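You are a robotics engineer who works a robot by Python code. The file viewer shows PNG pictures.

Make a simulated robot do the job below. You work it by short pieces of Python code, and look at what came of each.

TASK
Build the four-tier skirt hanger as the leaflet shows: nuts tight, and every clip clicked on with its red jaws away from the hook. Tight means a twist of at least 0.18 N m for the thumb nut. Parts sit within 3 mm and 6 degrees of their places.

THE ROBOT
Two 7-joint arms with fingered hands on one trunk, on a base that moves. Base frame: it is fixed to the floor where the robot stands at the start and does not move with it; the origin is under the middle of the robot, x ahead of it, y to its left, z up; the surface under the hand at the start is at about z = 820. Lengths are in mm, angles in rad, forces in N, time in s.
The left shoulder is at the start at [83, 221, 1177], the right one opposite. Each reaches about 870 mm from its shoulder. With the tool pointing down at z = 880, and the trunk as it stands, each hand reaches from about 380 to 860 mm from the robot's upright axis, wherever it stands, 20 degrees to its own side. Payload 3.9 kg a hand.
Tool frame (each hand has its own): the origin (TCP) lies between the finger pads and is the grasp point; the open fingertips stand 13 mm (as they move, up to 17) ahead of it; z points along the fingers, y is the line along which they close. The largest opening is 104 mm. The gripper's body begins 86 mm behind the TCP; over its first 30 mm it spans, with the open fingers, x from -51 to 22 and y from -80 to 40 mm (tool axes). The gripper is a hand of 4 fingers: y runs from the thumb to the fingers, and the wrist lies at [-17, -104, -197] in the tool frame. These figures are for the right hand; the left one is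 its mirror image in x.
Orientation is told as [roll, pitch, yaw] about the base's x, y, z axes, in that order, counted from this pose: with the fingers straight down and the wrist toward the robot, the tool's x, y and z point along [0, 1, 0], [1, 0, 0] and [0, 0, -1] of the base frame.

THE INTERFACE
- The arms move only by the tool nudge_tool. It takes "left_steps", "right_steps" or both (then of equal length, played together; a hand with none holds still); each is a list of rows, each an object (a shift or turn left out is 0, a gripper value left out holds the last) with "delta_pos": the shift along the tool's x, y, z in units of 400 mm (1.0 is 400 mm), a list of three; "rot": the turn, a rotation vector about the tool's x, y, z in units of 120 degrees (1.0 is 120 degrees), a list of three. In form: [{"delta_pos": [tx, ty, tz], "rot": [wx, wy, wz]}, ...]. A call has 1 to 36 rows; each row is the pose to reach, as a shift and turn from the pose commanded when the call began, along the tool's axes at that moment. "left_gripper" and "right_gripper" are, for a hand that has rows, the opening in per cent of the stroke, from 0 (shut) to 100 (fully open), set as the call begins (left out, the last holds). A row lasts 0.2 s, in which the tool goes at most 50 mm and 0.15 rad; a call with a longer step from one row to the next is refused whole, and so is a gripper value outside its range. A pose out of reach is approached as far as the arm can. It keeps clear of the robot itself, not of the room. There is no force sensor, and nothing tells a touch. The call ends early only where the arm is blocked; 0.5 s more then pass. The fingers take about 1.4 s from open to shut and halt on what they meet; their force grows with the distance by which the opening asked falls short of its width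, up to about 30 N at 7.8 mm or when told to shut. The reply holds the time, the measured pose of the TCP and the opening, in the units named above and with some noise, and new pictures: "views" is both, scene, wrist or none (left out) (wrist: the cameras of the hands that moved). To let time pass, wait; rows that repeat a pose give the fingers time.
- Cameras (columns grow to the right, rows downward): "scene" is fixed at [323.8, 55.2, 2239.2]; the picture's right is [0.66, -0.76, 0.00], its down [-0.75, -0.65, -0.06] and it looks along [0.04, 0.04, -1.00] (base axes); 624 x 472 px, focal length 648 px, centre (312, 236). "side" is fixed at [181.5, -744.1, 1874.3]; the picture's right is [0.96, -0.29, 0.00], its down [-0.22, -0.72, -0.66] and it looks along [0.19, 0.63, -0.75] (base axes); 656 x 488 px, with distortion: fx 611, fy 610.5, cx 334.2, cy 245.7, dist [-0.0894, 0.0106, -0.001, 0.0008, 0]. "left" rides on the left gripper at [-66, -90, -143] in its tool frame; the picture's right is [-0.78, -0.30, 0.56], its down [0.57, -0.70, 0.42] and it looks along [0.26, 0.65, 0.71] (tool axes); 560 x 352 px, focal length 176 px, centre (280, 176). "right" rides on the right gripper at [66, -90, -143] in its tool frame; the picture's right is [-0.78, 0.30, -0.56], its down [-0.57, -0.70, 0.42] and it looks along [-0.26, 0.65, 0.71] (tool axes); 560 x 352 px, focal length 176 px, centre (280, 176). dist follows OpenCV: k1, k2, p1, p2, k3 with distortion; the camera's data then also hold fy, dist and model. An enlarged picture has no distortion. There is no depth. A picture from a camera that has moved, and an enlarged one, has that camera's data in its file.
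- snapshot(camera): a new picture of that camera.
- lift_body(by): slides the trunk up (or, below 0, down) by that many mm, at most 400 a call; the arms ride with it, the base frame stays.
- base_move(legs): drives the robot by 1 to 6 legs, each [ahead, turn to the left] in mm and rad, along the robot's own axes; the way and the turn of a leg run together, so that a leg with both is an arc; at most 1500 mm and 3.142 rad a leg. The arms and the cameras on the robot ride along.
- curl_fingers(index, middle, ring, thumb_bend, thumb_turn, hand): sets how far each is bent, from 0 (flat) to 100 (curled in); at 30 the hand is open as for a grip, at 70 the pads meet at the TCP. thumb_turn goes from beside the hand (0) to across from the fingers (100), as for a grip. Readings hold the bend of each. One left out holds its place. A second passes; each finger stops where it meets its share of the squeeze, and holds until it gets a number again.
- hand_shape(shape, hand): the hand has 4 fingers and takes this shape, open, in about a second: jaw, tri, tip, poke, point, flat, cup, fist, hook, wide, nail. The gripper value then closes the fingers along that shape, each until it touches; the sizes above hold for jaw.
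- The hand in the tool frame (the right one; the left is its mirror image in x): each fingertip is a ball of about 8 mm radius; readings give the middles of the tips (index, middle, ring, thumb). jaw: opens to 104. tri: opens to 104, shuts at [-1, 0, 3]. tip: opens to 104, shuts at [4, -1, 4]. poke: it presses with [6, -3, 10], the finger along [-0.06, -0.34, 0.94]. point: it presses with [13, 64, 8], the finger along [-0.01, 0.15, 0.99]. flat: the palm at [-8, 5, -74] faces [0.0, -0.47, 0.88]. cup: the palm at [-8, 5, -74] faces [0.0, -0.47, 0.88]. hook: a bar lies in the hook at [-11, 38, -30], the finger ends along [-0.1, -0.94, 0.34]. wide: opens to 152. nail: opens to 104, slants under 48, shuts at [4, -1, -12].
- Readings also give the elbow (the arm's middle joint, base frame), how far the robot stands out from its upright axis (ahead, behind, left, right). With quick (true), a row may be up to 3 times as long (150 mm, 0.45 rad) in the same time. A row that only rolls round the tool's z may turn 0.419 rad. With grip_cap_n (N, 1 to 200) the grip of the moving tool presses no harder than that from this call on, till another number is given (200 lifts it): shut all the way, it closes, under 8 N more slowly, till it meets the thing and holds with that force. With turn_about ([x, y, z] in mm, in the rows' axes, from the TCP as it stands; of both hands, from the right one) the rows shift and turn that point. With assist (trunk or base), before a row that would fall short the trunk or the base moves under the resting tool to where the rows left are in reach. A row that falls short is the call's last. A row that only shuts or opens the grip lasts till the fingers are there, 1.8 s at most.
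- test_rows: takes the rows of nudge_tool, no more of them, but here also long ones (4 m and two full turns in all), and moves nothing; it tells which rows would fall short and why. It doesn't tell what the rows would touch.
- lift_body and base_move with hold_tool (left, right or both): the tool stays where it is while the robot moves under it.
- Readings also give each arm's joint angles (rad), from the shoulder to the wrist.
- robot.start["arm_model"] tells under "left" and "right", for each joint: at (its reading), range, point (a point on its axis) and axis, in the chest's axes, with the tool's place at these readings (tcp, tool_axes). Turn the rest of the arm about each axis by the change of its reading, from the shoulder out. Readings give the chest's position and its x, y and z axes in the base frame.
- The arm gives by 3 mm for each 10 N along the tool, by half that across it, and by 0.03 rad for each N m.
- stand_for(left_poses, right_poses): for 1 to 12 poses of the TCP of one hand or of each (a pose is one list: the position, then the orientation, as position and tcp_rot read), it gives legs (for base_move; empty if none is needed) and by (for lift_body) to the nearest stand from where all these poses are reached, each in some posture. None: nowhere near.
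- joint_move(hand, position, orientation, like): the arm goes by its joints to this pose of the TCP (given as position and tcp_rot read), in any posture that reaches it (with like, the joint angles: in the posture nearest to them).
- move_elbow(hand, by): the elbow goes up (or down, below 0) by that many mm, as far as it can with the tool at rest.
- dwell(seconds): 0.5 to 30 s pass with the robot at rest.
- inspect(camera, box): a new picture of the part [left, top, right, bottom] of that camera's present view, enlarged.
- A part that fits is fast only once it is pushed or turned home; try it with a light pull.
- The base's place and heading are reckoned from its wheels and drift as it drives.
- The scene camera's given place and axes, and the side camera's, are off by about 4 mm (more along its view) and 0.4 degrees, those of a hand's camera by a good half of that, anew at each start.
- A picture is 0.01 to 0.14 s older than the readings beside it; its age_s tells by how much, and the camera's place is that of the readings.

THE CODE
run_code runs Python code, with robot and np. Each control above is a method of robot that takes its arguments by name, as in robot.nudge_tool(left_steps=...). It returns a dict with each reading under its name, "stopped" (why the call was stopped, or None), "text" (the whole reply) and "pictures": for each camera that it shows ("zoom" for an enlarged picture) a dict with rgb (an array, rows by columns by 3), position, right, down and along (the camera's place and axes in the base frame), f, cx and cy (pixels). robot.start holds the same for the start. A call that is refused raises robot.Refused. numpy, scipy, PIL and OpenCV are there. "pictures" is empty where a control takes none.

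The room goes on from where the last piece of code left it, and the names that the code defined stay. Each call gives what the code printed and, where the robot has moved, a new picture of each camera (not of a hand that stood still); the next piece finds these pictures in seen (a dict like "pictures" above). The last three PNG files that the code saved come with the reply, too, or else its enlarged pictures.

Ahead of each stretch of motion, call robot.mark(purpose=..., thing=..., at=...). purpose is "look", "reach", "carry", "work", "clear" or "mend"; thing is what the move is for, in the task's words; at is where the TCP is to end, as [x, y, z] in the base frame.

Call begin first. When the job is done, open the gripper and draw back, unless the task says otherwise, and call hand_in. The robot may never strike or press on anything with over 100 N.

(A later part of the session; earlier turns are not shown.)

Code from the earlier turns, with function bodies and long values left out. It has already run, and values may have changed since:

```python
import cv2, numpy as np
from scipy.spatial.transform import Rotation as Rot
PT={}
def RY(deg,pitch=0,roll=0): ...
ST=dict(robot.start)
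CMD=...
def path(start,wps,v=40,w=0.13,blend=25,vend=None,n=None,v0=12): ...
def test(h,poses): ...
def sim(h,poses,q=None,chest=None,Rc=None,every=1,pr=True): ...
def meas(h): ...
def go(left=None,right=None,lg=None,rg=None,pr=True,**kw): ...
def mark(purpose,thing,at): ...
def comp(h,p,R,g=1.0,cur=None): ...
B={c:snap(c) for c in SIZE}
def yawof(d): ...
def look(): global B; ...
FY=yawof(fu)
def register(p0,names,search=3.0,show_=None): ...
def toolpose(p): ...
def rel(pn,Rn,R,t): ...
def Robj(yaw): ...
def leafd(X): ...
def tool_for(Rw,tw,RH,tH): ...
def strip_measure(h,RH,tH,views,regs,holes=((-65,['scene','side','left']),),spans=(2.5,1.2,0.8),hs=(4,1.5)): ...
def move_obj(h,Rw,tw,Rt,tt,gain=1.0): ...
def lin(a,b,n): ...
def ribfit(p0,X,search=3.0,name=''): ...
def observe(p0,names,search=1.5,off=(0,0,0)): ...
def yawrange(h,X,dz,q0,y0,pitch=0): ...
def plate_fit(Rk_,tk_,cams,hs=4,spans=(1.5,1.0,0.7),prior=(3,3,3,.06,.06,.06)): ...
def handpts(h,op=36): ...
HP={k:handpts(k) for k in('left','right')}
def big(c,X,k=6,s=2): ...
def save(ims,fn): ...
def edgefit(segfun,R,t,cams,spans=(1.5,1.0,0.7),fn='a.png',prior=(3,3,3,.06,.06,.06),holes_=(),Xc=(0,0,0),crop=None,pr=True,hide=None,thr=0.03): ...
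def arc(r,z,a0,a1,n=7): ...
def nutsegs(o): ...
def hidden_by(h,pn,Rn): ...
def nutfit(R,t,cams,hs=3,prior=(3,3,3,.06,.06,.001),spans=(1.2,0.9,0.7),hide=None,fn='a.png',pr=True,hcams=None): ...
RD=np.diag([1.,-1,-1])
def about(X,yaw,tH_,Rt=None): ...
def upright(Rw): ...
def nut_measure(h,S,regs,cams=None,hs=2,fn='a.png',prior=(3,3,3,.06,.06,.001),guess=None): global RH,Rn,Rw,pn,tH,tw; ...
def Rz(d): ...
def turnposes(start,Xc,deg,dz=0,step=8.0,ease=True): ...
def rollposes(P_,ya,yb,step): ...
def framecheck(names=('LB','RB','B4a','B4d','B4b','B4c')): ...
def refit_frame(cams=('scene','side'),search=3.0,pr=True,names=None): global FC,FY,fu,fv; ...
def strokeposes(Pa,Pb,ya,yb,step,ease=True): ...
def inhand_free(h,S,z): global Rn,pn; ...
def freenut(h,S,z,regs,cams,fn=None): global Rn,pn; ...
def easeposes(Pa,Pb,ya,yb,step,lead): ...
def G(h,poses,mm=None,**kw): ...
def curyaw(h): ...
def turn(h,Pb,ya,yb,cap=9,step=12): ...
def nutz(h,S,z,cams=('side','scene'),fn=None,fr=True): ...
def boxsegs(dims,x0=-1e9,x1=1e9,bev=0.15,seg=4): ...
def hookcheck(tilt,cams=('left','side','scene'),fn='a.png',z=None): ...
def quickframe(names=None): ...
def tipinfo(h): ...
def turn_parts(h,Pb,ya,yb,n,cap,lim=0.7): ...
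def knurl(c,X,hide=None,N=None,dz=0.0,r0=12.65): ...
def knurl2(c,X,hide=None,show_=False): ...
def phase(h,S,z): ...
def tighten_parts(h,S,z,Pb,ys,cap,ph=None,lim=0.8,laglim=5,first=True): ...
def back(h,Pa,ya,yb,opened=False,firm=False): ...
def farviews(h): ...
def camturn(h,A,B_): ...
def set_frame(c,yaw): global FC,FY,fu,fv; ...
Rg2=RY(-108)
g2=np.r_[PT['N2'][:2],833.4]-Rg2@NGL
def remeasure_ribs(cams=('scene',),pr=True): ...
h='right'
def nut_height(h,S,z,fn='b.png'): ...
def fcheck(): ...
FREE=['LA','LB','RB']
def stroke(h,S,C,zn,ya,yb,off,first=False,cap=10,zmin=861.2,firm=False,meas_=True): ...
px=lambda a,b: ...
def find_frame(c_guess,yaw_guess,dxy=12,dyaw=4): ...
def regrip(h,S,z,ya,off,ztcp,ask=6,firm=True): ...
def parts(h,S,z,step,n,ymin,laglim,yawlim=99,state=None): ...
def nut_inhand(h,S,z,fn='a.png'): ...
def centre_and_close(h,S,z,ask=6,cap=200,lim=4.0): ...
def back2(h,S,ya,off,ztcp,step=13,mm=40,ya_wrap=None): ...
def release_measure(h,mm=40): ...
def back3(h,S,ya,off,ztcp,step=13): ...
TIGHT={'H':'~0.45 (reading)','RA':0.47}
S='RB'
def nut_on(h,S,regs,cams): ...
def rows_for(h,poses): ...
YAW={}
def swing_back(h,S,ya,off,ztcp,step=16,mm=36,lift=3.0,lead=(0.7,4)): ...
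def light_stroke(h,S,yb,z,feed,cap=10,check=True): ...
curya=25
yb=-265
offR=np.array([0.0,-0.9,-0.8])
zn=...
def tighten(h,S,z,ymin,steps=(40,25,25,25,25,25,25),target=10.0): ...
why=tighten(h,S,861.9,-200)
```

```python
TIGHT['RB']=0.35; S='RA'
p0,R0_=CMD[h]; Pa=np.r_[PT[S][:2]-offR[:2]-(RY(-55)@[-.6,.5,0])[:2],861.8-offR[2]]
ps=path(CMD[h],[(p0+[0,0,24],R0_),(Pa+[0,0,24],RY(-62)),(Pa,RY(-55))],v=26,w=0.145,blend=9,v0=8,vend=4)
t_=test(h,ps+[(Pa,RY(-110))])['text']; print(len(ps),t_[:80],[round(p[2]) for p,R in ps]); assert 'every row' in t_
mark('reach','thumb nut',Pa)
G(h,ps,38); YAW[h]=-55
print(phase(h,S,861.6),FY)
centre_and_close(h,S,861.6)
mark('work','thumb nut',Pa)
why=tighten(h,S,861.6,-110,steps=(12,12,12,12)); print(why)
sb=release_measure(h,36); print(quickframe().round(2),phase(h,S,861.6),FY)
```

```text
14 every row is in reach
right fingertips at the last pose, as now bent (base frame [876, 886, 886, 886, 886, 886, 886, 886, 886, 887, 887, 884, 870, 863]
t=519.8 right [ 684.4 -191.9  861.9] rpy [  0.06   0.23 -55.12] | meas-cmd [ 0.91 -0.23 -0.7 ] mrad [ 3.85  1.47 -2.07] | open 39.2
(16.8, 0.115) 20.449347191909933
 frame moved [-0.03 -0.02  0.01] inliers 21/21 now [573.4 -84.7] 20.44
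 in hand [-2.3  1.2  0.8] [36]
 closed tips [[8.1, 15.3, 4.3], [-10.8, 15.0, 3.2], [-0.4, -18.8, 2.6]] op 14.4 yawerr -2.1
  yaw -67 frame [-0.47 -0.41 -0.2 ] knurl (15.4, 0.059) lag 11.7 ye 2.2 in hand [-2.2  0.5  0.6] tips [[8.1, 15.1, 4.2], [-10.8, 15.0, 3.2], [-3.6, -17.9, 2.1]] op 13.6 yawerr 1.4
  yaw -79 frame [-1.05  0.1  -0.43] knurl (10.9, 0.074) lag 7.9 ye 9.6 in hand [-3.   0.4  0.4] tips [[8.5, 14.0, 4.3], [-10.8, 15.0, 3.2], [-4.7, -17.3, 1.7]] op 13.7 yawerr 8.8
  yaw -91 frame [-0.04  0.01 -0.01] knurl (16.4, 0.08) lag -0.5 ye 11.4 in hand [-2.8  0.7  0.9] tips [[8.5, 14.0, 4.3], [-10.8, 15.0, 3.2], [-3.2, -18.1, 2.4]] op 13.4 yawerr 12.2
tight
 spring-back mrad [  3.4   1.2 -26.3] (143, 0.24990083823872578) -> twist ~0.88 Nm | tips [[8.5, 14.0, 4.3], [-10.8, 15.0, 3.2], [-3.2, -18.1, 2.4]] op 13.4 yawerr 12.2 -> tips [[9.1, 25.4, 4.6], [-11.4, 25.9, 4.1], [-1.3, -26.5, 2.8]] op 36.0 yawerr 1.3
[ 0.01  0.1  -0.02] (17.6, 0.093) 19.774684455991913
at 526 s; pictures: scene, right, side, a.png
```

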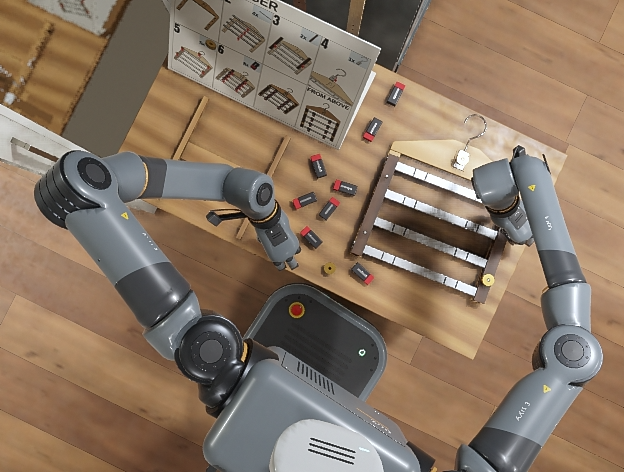

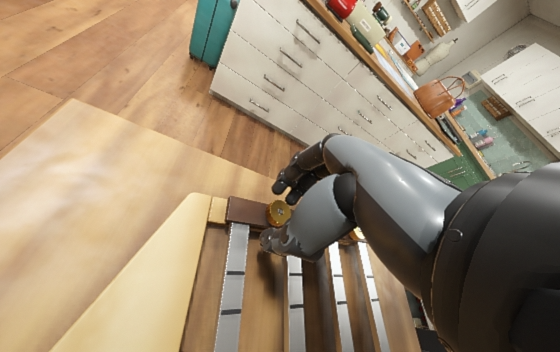

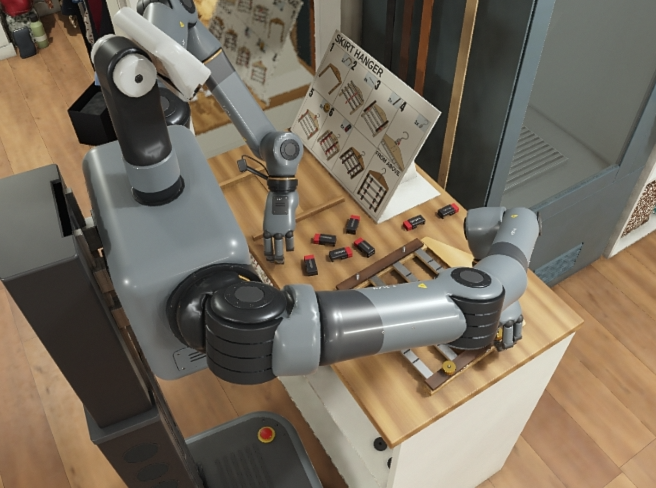

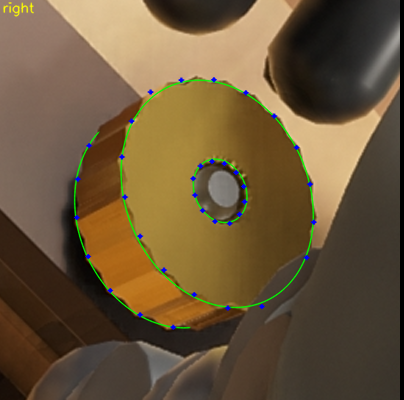

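```python
TIGHT['RA']=0.38
look(); refit_frame(); print({n:PT[n].round(1) for n in('LA','LB')})
for n in('LA','LB'):
    print(n,[(y,int(leafd(np.r_[PT[n][:2],862]+HP['left']@RY(y).T).min())) for y in range(90,-290,-20)])
h='left'
pn,Rn=register(B[h],['N2','C7','C5','C6'],3.0,'c.png'); print(pn,g2,ST['left_joint angles'])
tg=comp(h,g2,Rg2,cur=(pn,Rn)); psL=path(CMD[h],[tg],v=11,v0=8,vend=3,n=6)
for y0 in(50,70):
    ps=[tg,(tg[0]+[0,0,55],RY(-100)),(np.r_[PT['LA'][:2],885],RY(-30)),(np.r_[PT['LA'][:2],880],RY(y0))]+[(np.r_[PT['LA'][:2],864],RY(y)) for y in range(y0,-260,-12)]
    print(y0,test(h,ps)['text'][:200])
print(sim(h,ps,every=3))
p0,R0_=CMD['right']
psR=path(CMD['right'],[(p0+[0,0,35],R0_),(np.array([665,-275,950.]),RY(-60))],v=35,blend=14,v0=8,vend=8); print(len(psR),test('right',psR)['text'][:60])
mark('reach','thumb nut',g2)
go(left=psL,right=psR)
G(h,[CMD[h]]*5,0,grip_cap_n=200); print(tipinfo(h))
look(); pn,Rn=register(B[h],['C7','C5','C6'],3.0)
Rw,tw=nutfit(RD,np.r_[PT['N2'][:2],833.8],[h],hide=hidden_by(h,pn,Rn),prior=(3,3,.3,.05,.05,.001),fn='b.png')
RH,tH=rel(pn,Rn,Rw,tw); print(pn,tw,tH,np.degrees(RH[:2,2]))
```

```text
frame moved [ 0.01 -0.01  0.01] inliers 20/21 now [571.9 -84.9] 19.79
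{'LA': array([585.5,  69. , 862.3]), 'LB': array([462.9,  25. , 862.3])}
LA [(90, 67), (70, 64), (50, 50), (30, 52), (10, 69), (-10, 76), (-30, 85), (-50, 68), (-70, 49), (-90, 12), (-110, 18), (-130, 16), (-150, 21), (-170, 40), (-190, 69), (-210, 81), (-230, 69), (-250, 62), (-270, 67)]
LB [(90, 143), (70, 142), (50, 144), (30, 135), (10, 131), (-10, 140), (-30, 155), (-50, 161), (-70, 155), (-90, 125), (-110, 103), (-130, 113), (-150, 112), (-170, 117), (-190, 131), (-210, 161), (-230, 167), (-250, 152), (-270, 143)]
 reg [-1.22 -1.22 -0.44] [ 0.02 -1.12  0.99] res [0.06 1.77 0.1  0.12]
[314.85 144.33 861.29] [315.37 143.73 833.4 ] [1.447, 1.604, -2.384, 2.103, -0.775, 0.644, 0.991]
50 left hand would fall short: row 28, 29, 30 (row 28: the arm would meet the other arm; short by 0.0 mm and 0.209 rad; the last pose is in reach with the trunk moved by -50.0 mm; with assist the robot l
70 left hand would fall short: row 29, 30, 31, 32 (row 29: the arm would meet the other arm; short by 0.0 mm and 0.052 rad; another posture of the arm reaches the last pose; with assist the robot looks f
2 [586.  69. 885.] -30 [ 1.71  1.05 -2.41  1.9  -0.21 -0.2   2.11] elbow [ 340.  303. 1337.] 
5 [586.  69. 864.] 58 [ 1.71  0.65 -2.22  1.96  1.04 -1.23  2.73] elbow [ 408.  207. 1315.] 
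8 [586.  69. 864.] 22 [ 1.63  0.87 -2.28  2.05  0.5  -0.99  2.35] elbow [ 376.  268. 1309.] 
11 [586.  69. 864.] -14 [ 1.53  1.06 -2.25  1.99  0.14 -0.53  1.9 ] elbow [ 337.  315. 1298.] 
14 [586.  69. 864.] -50 [ 1.51  1.08 -2.23  1.78 -0.04  0.06  1.55] elbow [ 332.  320. 1295.] 
17 [586.  69. 864.] -86 [ 1.48  0.96 -2.17  1.46 -0.21  0.63  1.25] elbow [ 355.  298. 1278.] 
20 [586.  69. 864.] -122 [ 1.46  0.75 -2.15  1.13 -0.34  1.12  0.89] elbow [ 389.  252. 1256.] 
23 [586.  69. 864.] -158 [ 1.47  0.54 -2.16  0.87 -0.54  1.46  0.49] elbow [ 413.  198. 1239.] 
26 [586.  69. 864.] 166 [ 1.52  0.41 -2.17  0.83 -0.81  1.58  0.08] elbow [ 424.  160. 1243.] 
29 [586.  69. 864.] 130 [ 1.62  0.39 -2.17  1.02 -1.13  1.51 -0.26] elbow [ 427.  147. 1270.] 
31 [586.  69. 864.] 106 [ 1.69  0.42 -2.17  1.21 -1.35  1.4  -0.44] elbow [ 426.  148. 1292.] 
(array([ 1.69,  0.42, -2.17,  1.21, -1.35,  1.4 , -0.44]), (0.15, 3, 2))
8 every row is in reach
right fingertips at the last pose, as 
t=527.8 left [315.5 142.6 833. ] rpy [   0.     0.  -108.4] | meas-cmd [-1.89 -1.22 -0.81] mrad [-1.23 -0.9  -4.93] | open 34.1
t=527.8 right [ 663.8 -275.6  949.8] rpy [ -0.11  -0.11 -60.16] | meas-cmd [-1.2 -0.6 -0.2] mrad [-2.73  0.74 -2.8 ] | open 36.0
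t=529.3 left [315.4 143.1 833. ] rpy [   0.     -0.11 -108.4 ] | meas-cmd [-1.99 -0.72 -0.81] mrad [-3.13 -0.27 -4.93] | open 15.9
tips [[-7.6, 15.1, 4.1], [10.8, 13.6, 2.9], [1.2, -17.8, 1.8]] op 15.9 yawerr -4.9
 reg [-1.58 -0.75  0.07] [ 0.51 -0.19 -0.66] res [2.34 0.09 0.12]
 edgefit: 31 edges, inliers [31], rms 0.19
[314.47 143.35 833.34] [315.19 142.61 833.75] [ 0.91  0.48 -0.41] [ 1.66 -1.34]
at 529 s; pictures: scene, right, left, side, c.png, b.png
```

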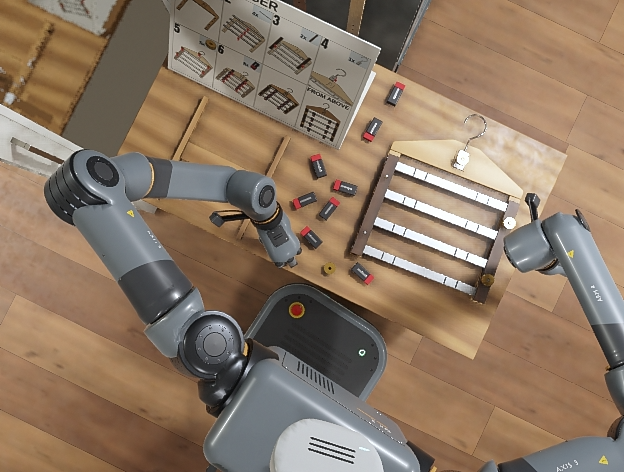

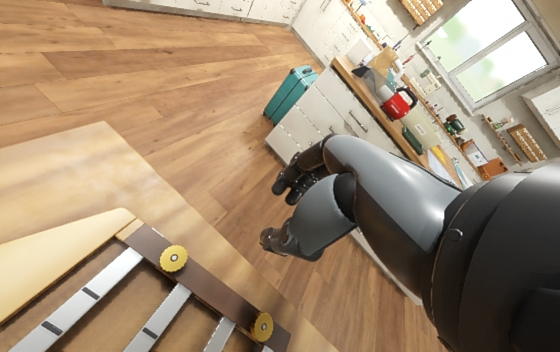

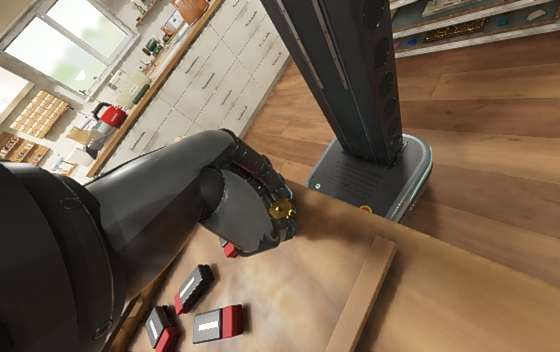

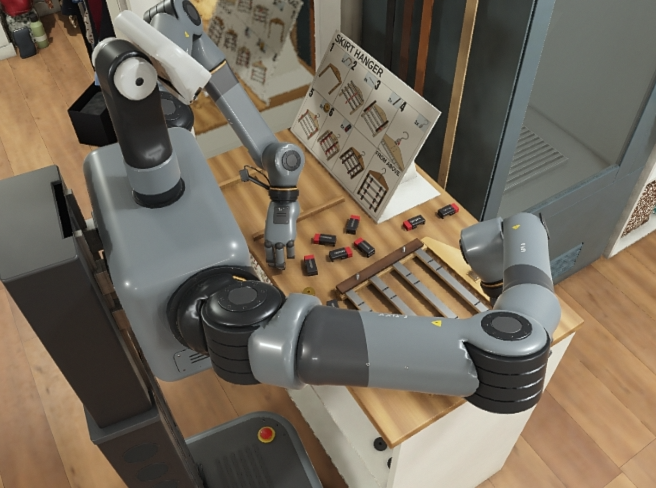

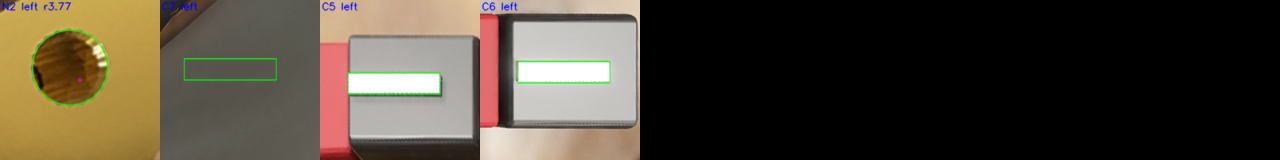

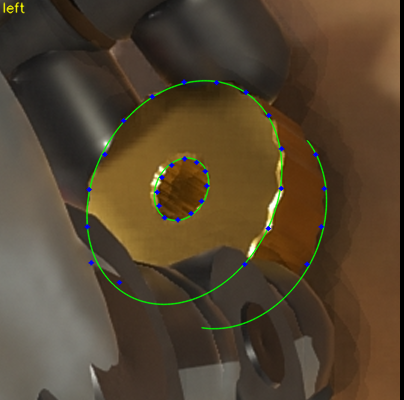

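```python
import inspect as _i, glob
import re
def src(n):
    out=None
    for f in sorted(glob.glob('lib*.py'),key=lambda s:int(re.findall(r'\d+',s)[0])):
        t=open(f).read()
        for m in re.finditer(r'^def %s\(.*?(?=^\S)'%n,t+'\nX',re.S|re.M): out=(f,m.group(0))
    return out
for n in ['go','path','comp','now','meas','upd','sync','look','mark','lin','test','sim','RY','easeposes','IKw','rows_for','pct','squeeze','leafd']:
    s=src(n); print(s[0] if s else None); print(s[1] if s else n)
```

```text
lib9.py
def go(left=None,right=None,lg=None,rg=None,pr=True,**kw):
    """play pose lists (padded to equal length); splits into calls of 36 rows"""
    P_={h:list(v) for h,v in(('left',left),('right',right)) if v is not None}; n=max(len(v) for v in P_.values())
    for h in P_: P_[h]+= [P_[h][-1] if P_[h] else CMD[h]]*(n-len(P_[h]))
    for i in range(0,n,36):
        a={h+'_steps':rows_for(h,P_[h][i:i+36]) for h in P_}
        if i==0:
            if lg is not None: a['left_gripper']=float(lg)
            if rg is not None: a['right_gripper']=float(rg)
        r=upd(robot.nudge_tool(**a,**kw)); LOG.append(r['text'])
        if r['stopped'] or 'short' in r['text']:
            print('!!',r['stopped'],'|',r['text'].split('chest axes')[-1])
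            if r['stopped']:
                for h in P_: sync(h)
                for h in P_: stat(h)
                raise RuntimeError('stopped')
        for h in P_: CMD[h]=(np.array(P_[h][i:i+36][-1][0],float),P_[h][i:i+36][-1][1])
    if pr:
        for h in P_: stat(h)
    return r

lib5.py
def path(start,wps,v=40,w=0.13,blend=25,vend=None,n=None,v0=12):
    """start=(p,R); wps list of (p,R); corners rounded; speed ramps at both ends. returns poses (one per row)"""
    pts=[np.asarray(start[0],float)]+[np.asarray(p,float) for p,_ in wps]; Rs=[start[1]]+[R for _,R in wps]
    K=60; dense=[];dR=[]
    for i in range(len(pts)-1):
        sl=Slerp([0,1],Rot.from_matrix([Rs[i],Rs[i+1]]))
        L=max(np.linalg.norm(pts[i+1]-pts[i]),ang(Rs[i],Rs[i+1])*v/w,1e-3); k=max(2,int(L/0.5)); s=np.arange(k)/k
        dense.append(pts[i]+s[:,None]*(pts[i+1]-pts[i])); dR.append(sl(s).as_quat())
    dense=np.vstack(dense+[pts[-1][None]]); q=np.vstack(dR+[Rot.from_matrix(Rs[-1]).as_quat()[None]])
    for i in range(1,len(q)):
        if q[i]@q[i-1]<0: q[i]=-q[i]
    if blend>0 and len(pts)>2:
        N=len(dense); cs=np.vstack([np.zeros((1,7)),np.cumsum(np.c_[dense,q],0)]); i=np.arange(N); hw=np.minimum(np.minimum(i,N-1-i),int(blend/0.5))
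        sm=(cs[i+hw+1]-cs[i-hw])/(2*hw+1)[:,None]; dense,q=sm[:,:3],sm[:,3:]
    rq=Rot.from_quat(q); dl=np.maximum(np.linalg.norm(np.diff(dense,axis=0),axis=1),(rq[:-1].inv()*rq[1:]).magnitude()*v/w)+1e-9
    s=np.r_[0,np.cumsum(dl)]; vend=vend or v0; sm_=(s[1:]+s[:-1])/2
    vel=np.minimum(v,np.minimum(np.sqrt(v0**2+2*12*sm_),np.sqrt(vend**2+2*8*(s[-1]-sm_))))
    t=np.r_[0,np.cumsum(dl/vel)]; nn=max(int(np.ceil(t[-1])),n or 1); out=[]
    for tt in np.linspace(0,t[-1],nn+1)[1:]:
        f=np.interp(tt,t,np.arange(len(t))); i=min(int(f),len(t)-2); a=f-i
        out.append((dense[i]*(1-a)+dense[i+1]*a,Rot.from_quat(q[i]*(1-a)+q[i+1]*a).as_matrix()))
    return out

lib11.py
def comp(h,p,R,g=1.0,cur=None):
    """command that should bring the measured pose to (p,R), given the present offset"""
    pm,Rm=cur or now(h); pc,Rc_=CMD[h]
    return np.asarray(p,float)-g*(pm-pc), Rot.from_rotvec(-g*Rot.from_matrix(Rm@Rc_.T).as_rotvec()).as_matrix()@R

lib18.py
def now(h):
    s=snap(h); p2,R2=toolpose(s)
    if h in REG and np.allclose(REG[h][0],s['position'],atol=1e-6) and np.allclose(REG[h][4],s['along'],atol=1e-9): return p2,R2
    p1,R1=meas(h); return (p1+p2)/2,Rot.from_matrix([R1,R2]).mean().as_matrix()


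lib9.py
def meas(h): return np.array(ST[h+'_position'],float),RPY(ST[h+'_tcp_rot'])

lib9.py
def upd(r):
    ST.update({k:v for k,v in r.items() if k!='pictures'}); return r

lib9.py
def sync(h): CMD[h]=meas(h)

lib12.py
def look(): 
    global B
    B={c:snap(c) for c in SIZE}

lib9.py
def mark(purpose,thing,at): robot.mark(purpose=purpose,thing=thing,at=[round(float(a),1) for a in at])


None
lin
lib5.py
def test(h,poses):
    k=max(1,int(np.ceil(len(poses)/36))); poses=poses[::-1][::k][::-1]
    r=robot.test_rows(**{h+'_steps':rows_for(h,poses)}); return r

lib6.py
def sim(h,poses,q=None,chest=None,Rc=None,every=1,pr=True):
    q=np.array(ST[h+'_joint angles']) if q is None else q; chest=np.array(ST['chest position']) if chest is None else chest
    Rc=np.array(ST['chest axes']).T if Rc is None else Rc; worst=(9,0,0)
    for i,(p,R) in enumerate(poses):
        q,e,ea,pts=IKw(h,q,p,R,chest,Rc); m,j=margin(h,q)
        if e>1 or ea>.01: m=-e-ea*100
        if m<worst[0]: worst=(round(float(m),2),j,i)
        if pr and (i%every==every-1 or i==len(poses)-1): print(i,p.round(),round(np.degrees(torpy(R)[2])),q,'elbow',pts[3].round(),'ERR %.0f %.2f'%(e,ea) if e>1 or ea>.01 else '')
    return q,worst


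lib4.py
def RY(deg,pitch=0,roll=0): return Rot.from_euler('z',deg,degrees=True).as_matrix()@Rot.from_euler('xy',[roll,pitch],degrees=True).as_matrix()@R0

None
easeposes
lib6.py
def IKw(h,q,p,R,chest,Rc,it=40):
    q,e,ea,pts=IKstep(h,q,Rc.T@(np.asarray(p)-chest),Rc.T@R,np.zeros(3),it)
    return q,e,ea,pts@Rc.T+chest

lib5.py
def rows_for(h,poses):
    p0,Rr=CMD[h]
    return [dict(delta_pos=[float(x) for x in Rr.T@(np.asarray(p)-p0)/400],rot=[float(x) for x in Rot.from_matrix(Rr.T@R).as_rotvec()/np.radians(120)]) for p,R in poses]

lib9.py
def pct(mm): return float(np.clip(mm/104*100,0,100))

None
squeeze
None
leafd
at 529 s; pictures: none, as the robot has not moved
```

```python
look()
from PIL import Image
for k in ['scene','side','left']:
    Image.fromarray(B[k]['rgb']).resize((B[k]['rgb'].shape[1]*2,B[k]['rgb'].shape[0]*2),Image.LANCZOS).save(k+'.png')
print({k:ST[k] for k in ST if k not in('text','pictures')})
print(CMD['left'][0],yawof(CMD['left'][1]), FREE, PT['LA'],PT['LB'],PT['N2'],PT['N3'])
```

```text
{'stopped': None, 'time': 529.3, 'left_position': [315.4, 143.1, 833.0], 'left_tcp_rot': [0.0, -0.002, -1.892], 'left_opening': 15.9, 'left_shape': 'tri', 'left_bend': [64.0, 66.0, 99.0, 61.0, 100.0], 'left_fingertips': [[-7.6, 15.1, 4.1], [10.8, 13.6, 2.9], [29.9, -7.3, -59.4], [1.2, -17.8, 1.8]], 'left_joint angles': [1.253, 1.56, -2.215, 2.047, -0.801, 0.634, 0.995], 'left_elbow': [202.4, 387.2, 1288.9], 'right_position': [663.8, -275.7, 949.7], 'right_tcp_rot': [-0.001, -0.002, -1.048], 'right_opening': 36.0, 'right_shape': 'tri', 'right_bend': [56.0, 56.0, 95.0, 56.0, 100.0], 'right_fingertips': [[9.1, 25.4, 4.6], [-11.4, 25.9, 4.1], [-30.2, -6.9, -54.0], [0.0, -27.3, 3.4]], 'right_joint angles': [1.494, 1.047, -1.663, 1.66, -2.007, 1.545, -0.965], 'right_elbow':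 [451.5, -466.9, 1297.8], 'trunk travel left (down, up)': [-702.0, 238.0], 'robot x, y, heading': [80.1, -123.5, 0.139], 'stands out': [600.0, 244.0, 566.0, 469.0], 'chest position': [79.9, -125.3, 1247.4], 'chest axes': [[0.9901, 0.1405, -0.0001], [-0.1405, 0.9901, 0.0001], [0.0001, -0.0001, 1.0]], 'arm_model': {'left': {'at': [0.68993, 1.26554, -0.24103, 2.23489, 1.15104, -1.6331, 0.88837], 'range': [[-1.15192, 2.96706], [-0.40143, 2.56563], [-2.56563, 2.56563], [0.03491, 2.51327], [-2.86234, 2.86234], [-2.00713, 2.00713], [-3.00197, 3.00197]], 'point': [[69.8, 153.5, 0.1], [82.9, 221.6, 4.6], [114.3, 301.0, -10.7], [213.6, 478.3, -34.3], [288.9, 410.4, 15.7], [434.8, 269.6, 143.7], [467.9, 269.6, 99.8]], 'axis': [[0.0001, -0.9553, -0.2955], [0.7712, -0.1881, 0.6081], [-0.3622, -0.9153, 0.1762], [0.3243, -0.301, -0.8968], [-0.465, 0.7749, -0.4282], [-0.6201, -0.6302, -0.4671], [-0.6017, 0.0, 0.7987]], 'slides': [False, False, False, False, False, False, False], 'tcp': [539.2, 252.8, -52.8], 'tool_axes': [[0.0005, 1.0, 0.0004], [1.0, -0.0005, -0.0002], [-0.0002, 0.0004, -1.0]]}, 'right': {'at': [1.01281, 1.12556, -0.53756, 1.8867, -2.05862, 1.57254, -2.34502], 'range': [[-1.15192, 2.96706], [-0.40143, 2.56563], [-2.56563, 2.56563], [0.03491, 2.51327], [-2.86234, 2.86234], [-2.00713, 2.00713], [-3.00197, 3.00197]], 'point': [[69.8, -153.6, 0.1], [87.2, -220.2, 9.3], [137.1, -290.3, -1.6], [276.6, -439.4, -15.0], [360.8, -379.8, 31.2], [454.7, -171.0, 102.6], [487.8, -171.0, 58.7]], 'axis': [[-0.0001, -0.9553, 0.2955], [-0.5294, -0.2507, -0.8105], [0.5753, -0.8082, -0.1258], [-0.2646, -0.3294, 0.9064], [0.557, 0.7151, 0.4224], [-0.5715, 0.699, -0.4299], [0.6017, 0.0007, -0.7987]], 'slides': [False, False, False, False, False, False, False], 'tcp': [559.1, -154.1, -93.9],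 'tool_axes': [[-0.0005, 1.0, 0.0005], [1.0, 0.0005, -0.0001], [-0.0001, 0.0005, -1.0]]}}, 'stopped in leg 3': "the robot was blocked (the scanner: something stands in the base's way); the commanded pose is now the measured one", "left joints allow a turn about the tool's z of": [3.84, -0.698], "right joints allow a turn about the tool's z of": [4.363, -1.396]}
Traceback (most recent call last):
  File "code189", line 7, in <module>
    print(CMD['left'][0],yawof(CMD['left'][1]), FREE, PT['LA'],PT['LB'],PT['N2'],PT['N3'])
                         ~~~~~^^^^^^^^^^^^^^^^
TypeError: only length-1 arrays can be converted to Python scalars
at 529 s; pictures: scene.png, side.png, left.png
```

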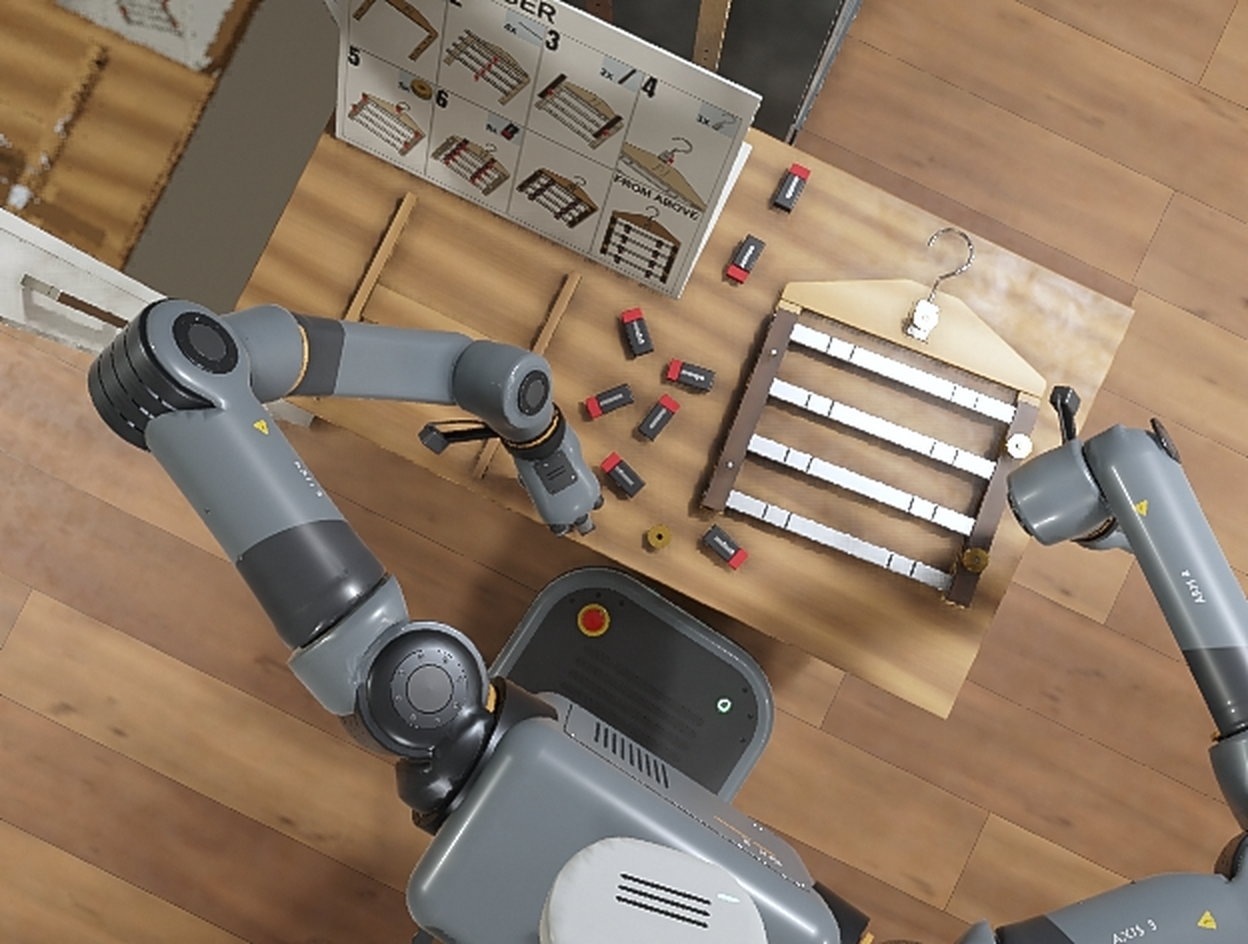

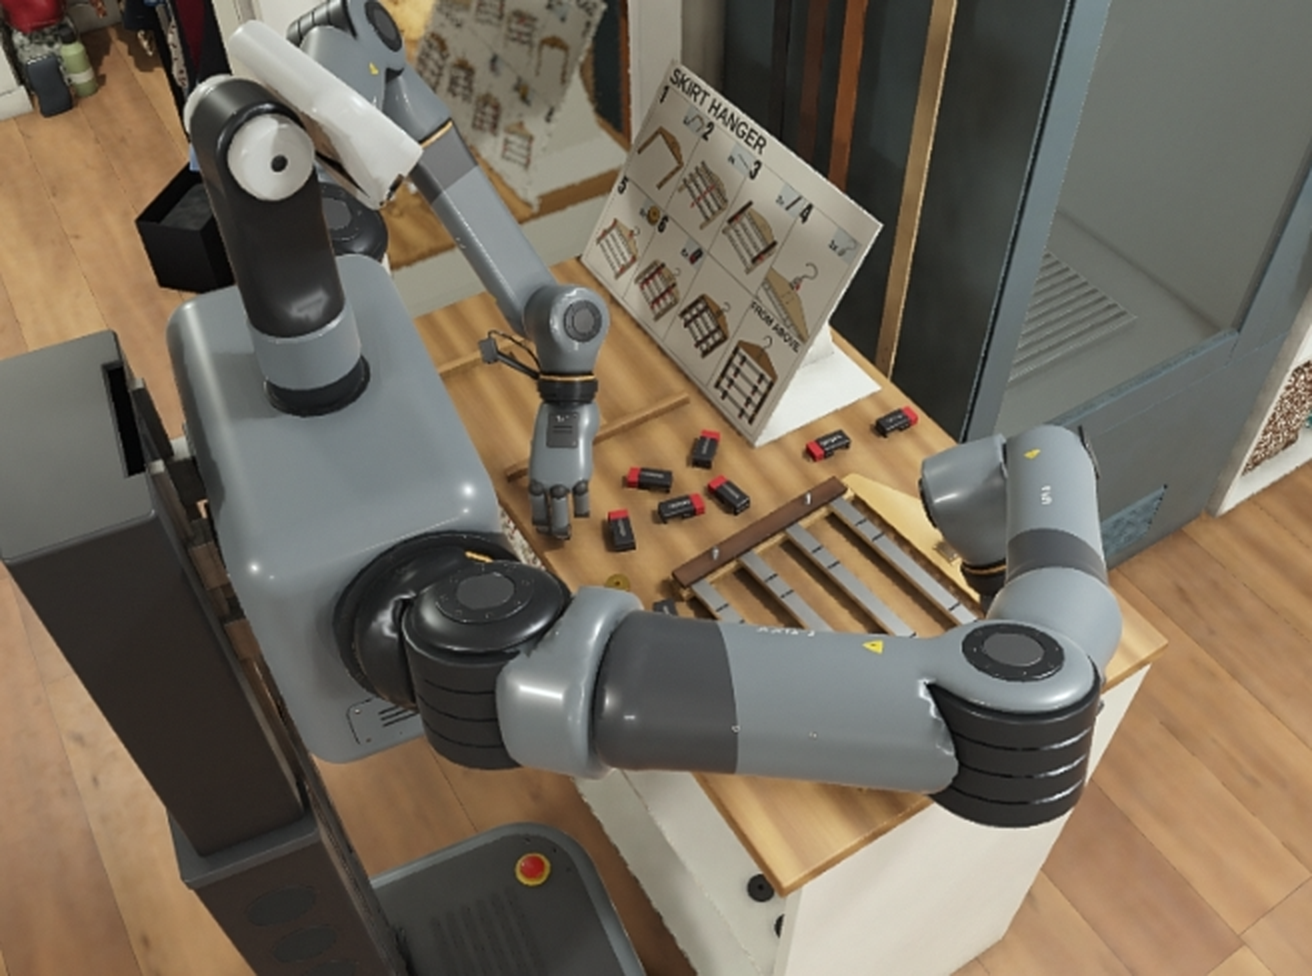

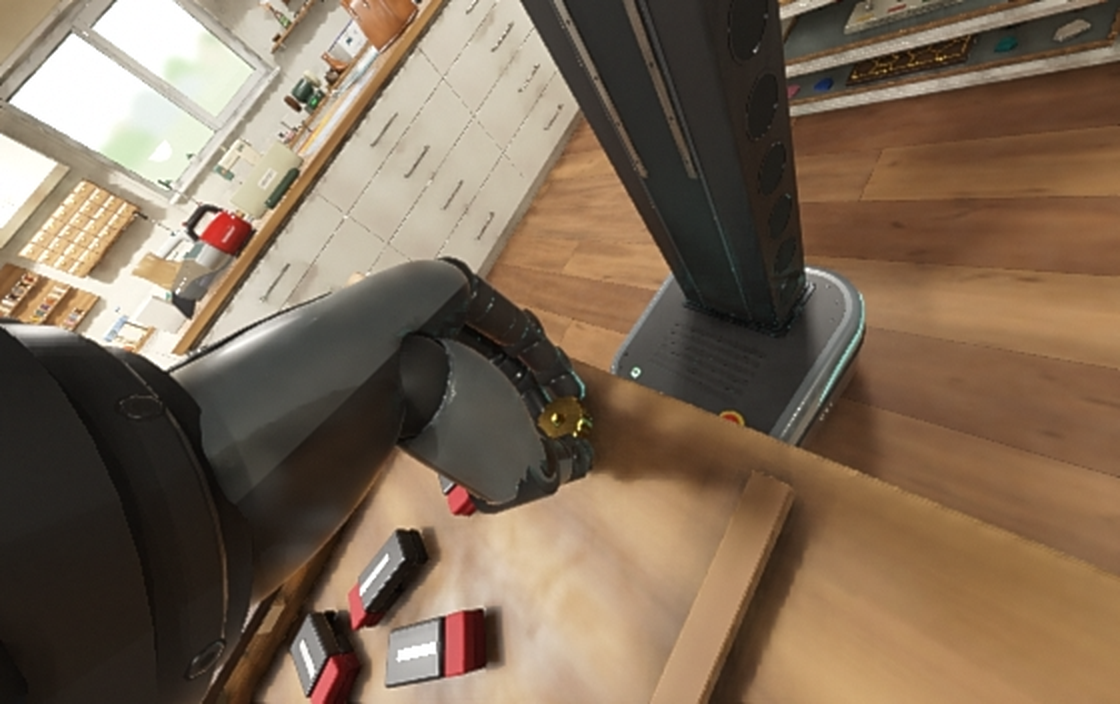

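```python
print(CMD['left'][0],curyaw('left'), FREE, PT['LA'],PT['LB'],PT['N2'],PT['N3'])
print(HP['left'].round())
```

```text
[317.39 143.82 833.81] -108.12125405165926 ['LA', 'LB'] [585.55  68.96 862.26] [462.85  24.96 862.27] [315.63 142.59 834.23] [356.28  30.68 834.24]
[[ -22.  -80. -116.]
 [ -22.  -80. -106.]
 [ -22.  -80.  -96.]
 ...
 [  65.  -55. -227.]
 [  65.  -55. -203.]
 [  65.  -55. -180.]]
at 529 s; pictures: none, as the robot has not moved
```

```python
h='left'; S='LA'
p0,R0_=CMD[h]
Rh=RY(0,-3.5,0)
print('in-hand',tH,np.degrees(RH[:2,2]))
ph=PT[S]+[0,0,16]-Rh@tH-np.array([-1.5,-0.7,-0.5])
ps=path(CMD[h],[(p0+[0,0,45],R0_),(ph+[-70,10,35],RY(-20,-2)),(ph+[0,0,12],Rh),(ph,Rh)],v=40,w=0.13,blend=20,vend=5)
print(len(ps)); q,w=sim(h,ps,every=3); print(w); print(test(h,ps)['text'][:600])
st=[(np.r_[PT[S][:2],865.],RY(y)) for y in range(0,90,10)]
q1,w=sim(h,st,q=q,every=2); print(w)
st=[(np.r_[PT[S][:2],865.],RY(y)) for y in range(80,-260,-10)]
q2,w=sim(h,st,q=q1,every=2); print(w)
for y in range(80,-260,-20):
    X=np.r_[PT[S][:2],863.]+HP[h]@RY(y).T; d=leafd(X); print(y,d.min().round(),HP[h][d.argmin()].round(),end=' | ')
```

```text
in-hand [ 0.91  0.48 -0.41] [ 1.66 -1.34]
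19
2 [337. 137. 882.] -99 [ 1.3   1.69 -2.14  2.14 -0.82  0.67  1.19] elbow [ 167.  389. 1311.] 
5 [386. 121. 891.] -78 [ 1.31  1.68 -2.12  2.16 -0.73  0.43  1.44] elbow [ 172.  388. 1310.] 
8 [435. 105. 899.] -56 [ 1.44  1.6  -2.21  2.16 -0.83  0.16  1.92] elbow [ 196.  383. 1316.] 
11 [484.  90. 908.] -35 [ 1.72  1.41 -2.51  2.25 -0.31 -0.27  1.85] elbow [ 249.  360. 1343.] 
14 [540.  75. 906.] -13 [ 1.64  1.24 -2.33  2.23  0.04 -0.62  1.93] elbow [ 296.  339. 1327.] 
17 [586.  69. 887.] 0 [ 1.52  1.09 -2.17  2.11  0.21 -0.81  2.01] elbow [ 330.  320. 1294.] 
18 [587.  69. 878.] 0 [ 1.48  1.08 -2.15  2.08  0.2  -0.81  2.01] elbow [ 331.  319. 1286.] 
(-2.34, 3, 10)
every row is in reach
left fingertips at the last pose, as now bent (base frame): [[600.0, 60.0, 874.0], [599.0, 79.0, 875.0], [575.0, 98.0, 936.0], [567.0, 69.0, 874.0]]
1 [586.  69. 865.] 10 [ 1.47  1.01 -2.12  2.06  0.37 -0.92  2.07] elbow [ 346.  306. 1278.] 
3 [586.  69. 865.] 30 [ 1.45  0.91 -2.04  2.05  0.56 -1.19  2.28] elbow [ 363.  287. 1266.] 
5 [586.  69. 865.] 50 [ 1.43  0.82 -1.95  1.99  0.78 -1.4   2.48] elbow [ 379.  266. 1252.] 
7 [586.  69. 865.] 70 [ 1.38  0.73 -1.83  1.88  0.99 -1.58  2.68] elbow [ 389.  247. 1234.] 
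8 [586.  69. 865.] 80 [ 1.35  0.69 -1.77  1.82  1.08 -1.65  2.78] elbow [ 392.  239. 1224.] 
(0.22, 7, 8)
1 [586.  69. 865.] 70 [ 1.37  0.73 -1.83  1.88  0.98 -1.58  2.68] elbow [ 388.  248. 1232.] 
3 [586.  69. 865.] 50 [ 1.4   0.82 -1.92  1.99  0.77 -1.42  2.47] elbow [ 376.  269. 1246.] 
5 [586.  69. 865.] 30 [ 1.42  0.92 -2.02  2.05  0.55 -1.2   2.26] elbow [ 361.  291. 1261.] 
7 [586.  69. 865.] 10 [ 1.45  1.02 -2.09  2.06  0.37 -0.94  2.04] elbow [ 343.  310. 1273.] 
9 [586.  69. 865.] -10 [ 1.46  1.09 -2.14  2.02  0.23 -0.63  1.83] elbow [ 328.  323. 1282.] 
11 [586.  69. 865.] -30 [ 1.49  1.12 -2.18  1.94  0.16 -0.3   1.6 ] elbow [ 322.  327. 1290.] 
13 [586.  69. 865.] -50 [ 1.54  1.08 -2.25  1.81  0.12  0.03  1.4 ] elbow [ 331.  318. 1298.] 
15 [586.  69. 865.] -70 [ 1.56  1.01 -2.28  1.64  0.01  0.37  1.28] elbow [ 346.  304. 1297.] 
17 [586.  69. 865.] -90 [ 1.53  0.93 -2.23  1.44 -0.13  0.68  1.16] elbow [ 362.  288. 1283.] 
19 [586.  69. 865.] -110 [ 1.5   0.82 -2.19  1.25 -0.25  0.97  1.  ] elbow [ 379.  267. 1267.] 
21 [586.  69. 865.] -130 [ 1.48  0.7  -2.17  1.07 -0.36  1.21  0.8 ] elbow [ 395.  239. 1252.] 
23 [586.  69. 865.] -150 [ 1.48  0.58 -2.16  0.92 -0.48  1.4   0.58] elbow [ 408.  209. 1241.] 
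25 [586.  69. 865.] -170 [ 1.49  0.49 -2.16  0.84 -0.62  1.53  0.35] elbow [ 417.  183. 1237.] 
27 [586.  69. 865.] 170 [ 1.52  0.43 -2.17  0.83 -0.78  1.59  0.12] elbow [ 422.  163. 1241.] 
29 [586.  69. 865.] 150 [ 1.57  0.4  -2.17  0.9  -0.95  1.58 -0.08] elbow [ 425.  152. 1252.] 
31 [586.  69. 865.] 130 [ 1.62  0.4  -2.17  1.03 -1.13  1.52 -0.26] elbow [ 426.  148. 1269.] 
33 [586.  69. 865.] 110 [ 1.68  0.43 -2.17  1.18 -1.31  1.43 -0.42] elbow [ 425.  149. 1287.] 
(0.22, 7, 0)
80 67.0 [22. 50. 10.] | 60 57.0 [ 51.  58. -25.] | 40 49.0 [ 51.  58. -25.] | 20 61.0 [ 51.  58. -25.] | 0 74.0 [ 51.  10. -25.] | -20 81.0 [ 51.  10. -25.] | -40 78.0 [ 14. -56.  10.] | -60 57.0 [ 51. -80. -86.] | -80 32.0 [  55. -140. -116.] | -100 14.0 [  55. -140. -116.] | -120 19.0 [   2. -140. -116.] | -140 30.0 [ -30. -150. -180.] | -160 23.0 [ -85. -110. -125.] | -180 55.0 [ -85.  -70. -125.] | -200 87.0 [ -85.  -70. -125.] | -220 75.0 [-20.  50.  10.] | -240 66.0 [-25.  58. -25.] |
at 529 s; pictures: scene, side
```

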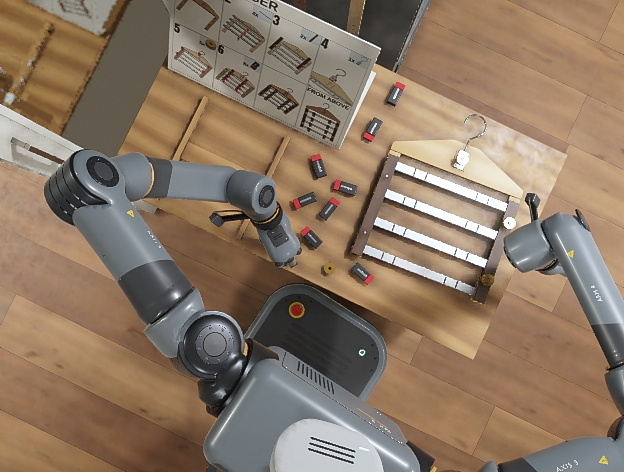

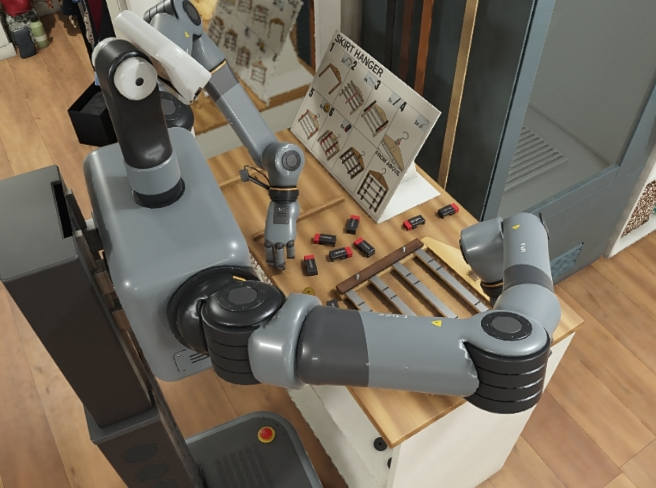

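```python
mark('carry','thumb nut',PT[S]+[0,0,8])
ph=PT[S]+[0,0,17]-Rh@tH-np.array([-1.5,-0.7,-0.5])
ps=path(CMD[h],[(p0+[0,0,50],R0_),(ph+[-70,5,35],RY(-20,-2)),(ph+[0,0,12],Rh),(ph,Rh)],v=40,w=0.13,blend=20,vend=5,v0=7)
G(h,ps+[ps[-1]])
print(ST['left_joint angles'],ST['left_elbow'],tipinfo(h))
look(); refit_frame()
regsLA=['LA','B1a','B1b','B2a','B2b','B3a','B3b','B1c','B1d','B2c','B2d']
nut_measure(h,S,[r for r in regsLA if r!='LA'],cams=['left','side'],hs=2.5)
```

```text
t=533.6 left [584.9  68.4 877.5] rpy [-0.23 -3.61 -0.17] | meas-cmd [-1.69 -0.34 -1.82] mrad [-4.   -1.91 -3.25] | open 14.8
[1.484, 1.073, -2.162, 2.084, 0.185, -0.808, 2.023] [333.5, 320.2, 1285.7] tips [[-8.3, 15.7, 4.1], [10.8, 13.6, 2.9], [-1.1, -18.4, 2.2]] op 14.8 yawerr -3.2
 frame moved [-0.04  0.01  0.  ] inliers 26/28 now [571.8 -84.9] 19.79
 reg [ 0.39 -0.38  0.01] [-1.09 -1.07  0.01] res [0.05 0.03 0.03 0.12 0.07 0.07]
 edgefit: 68 edges, inliers [32, 35], rms 0.24
 nut top [585.55  68.05 879.09] bottom-stud [ 0.41 -0.78  3.84] tilt [1.57 0.64] | in hand [-0.24  0.22 -1.06] [ 0.82 -1.99] | tcp-cmd [-1.2  -0.46 -1.3 ]
at 534 s; pictures: scene, left, side, a.png
```

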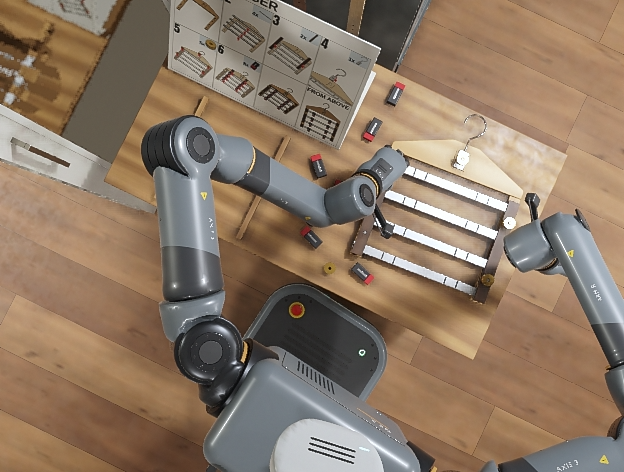

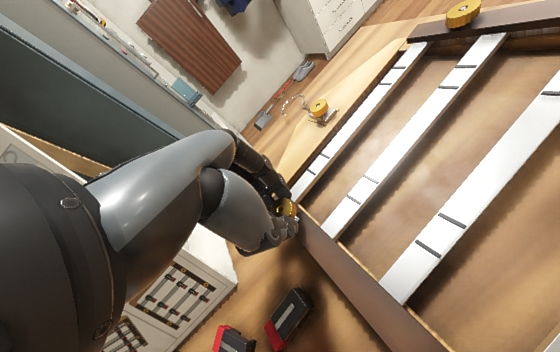

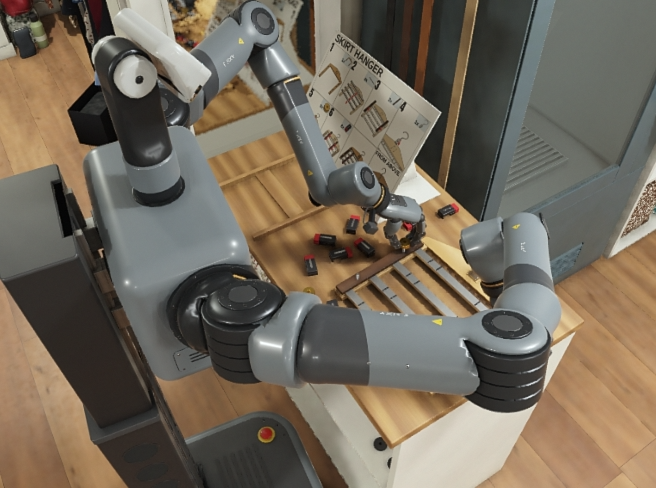

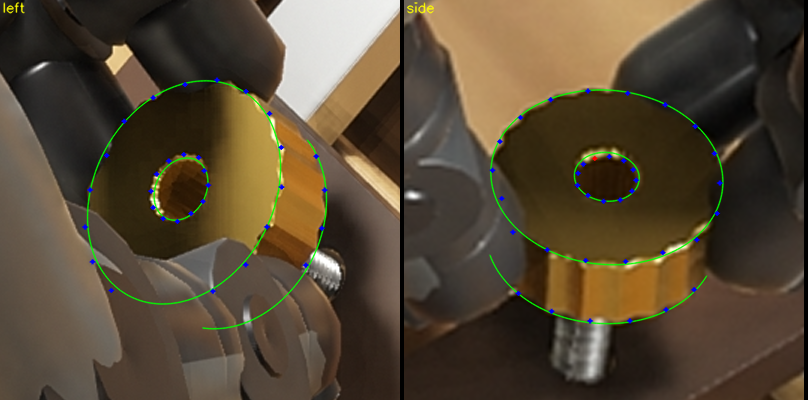

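```python
regs=[r for r in regsLA if r!='LA']
zn=nut_on(h,S,regs,['left','side']); print(zn)
```

```text
reg [-0.04  0.42  0.19] [0.59 0.7  0.59] res [0.1  0.11 0.03 0.18 0.12 0.1 ]
 edgefit: 67 edges, inliers [30, 36], rms 0.22
 nut top [585.18  68.59 876.51] bottom-stud [-0.32 -0.36  1.25] tilt [-0.01  0.11] | in hand [-0.69  0.02 -1.42] [ 0.54 -2.4 ] | tcp-cmd [-1.34 -0.26 -1.79]
 reg [0.15 0.28 0.45] [-1.17  1.44 -0.02] res [0.01 0.06 0.05 0.13 0.12 0.09]
 edgefit: 56 edges, inliers [25, 29], rms 0.20
 nut top [586.46  69.03 870.69] bottom-stud [ 0.86  0.11 -4.57] tilt [-0.47  0.21] | in hand [-0.42  1.   -1.36] [ 0.65 -2.9 ] | tcp-cmd [-1.22 -0.3  -0.85]
 frame moved [ 0.05 -0.   -0.01] inliers 24/25 now [571.9 -84.9] 19.78
 reg [0.16 0.24 0.42] [-1.17  1.56 -0.  ] res [0.02 0.05 0.03 0.12 0.12 0.08]
 edgefit: 74 edges, inliers [37, 35], rms 0.19
free nut [ 0.25 -0.07  3.57] 865.8271675127212 [-0.29 -1.45]
865.8271675127212
at 538 s; pictures: scene, left, side, a.png
```

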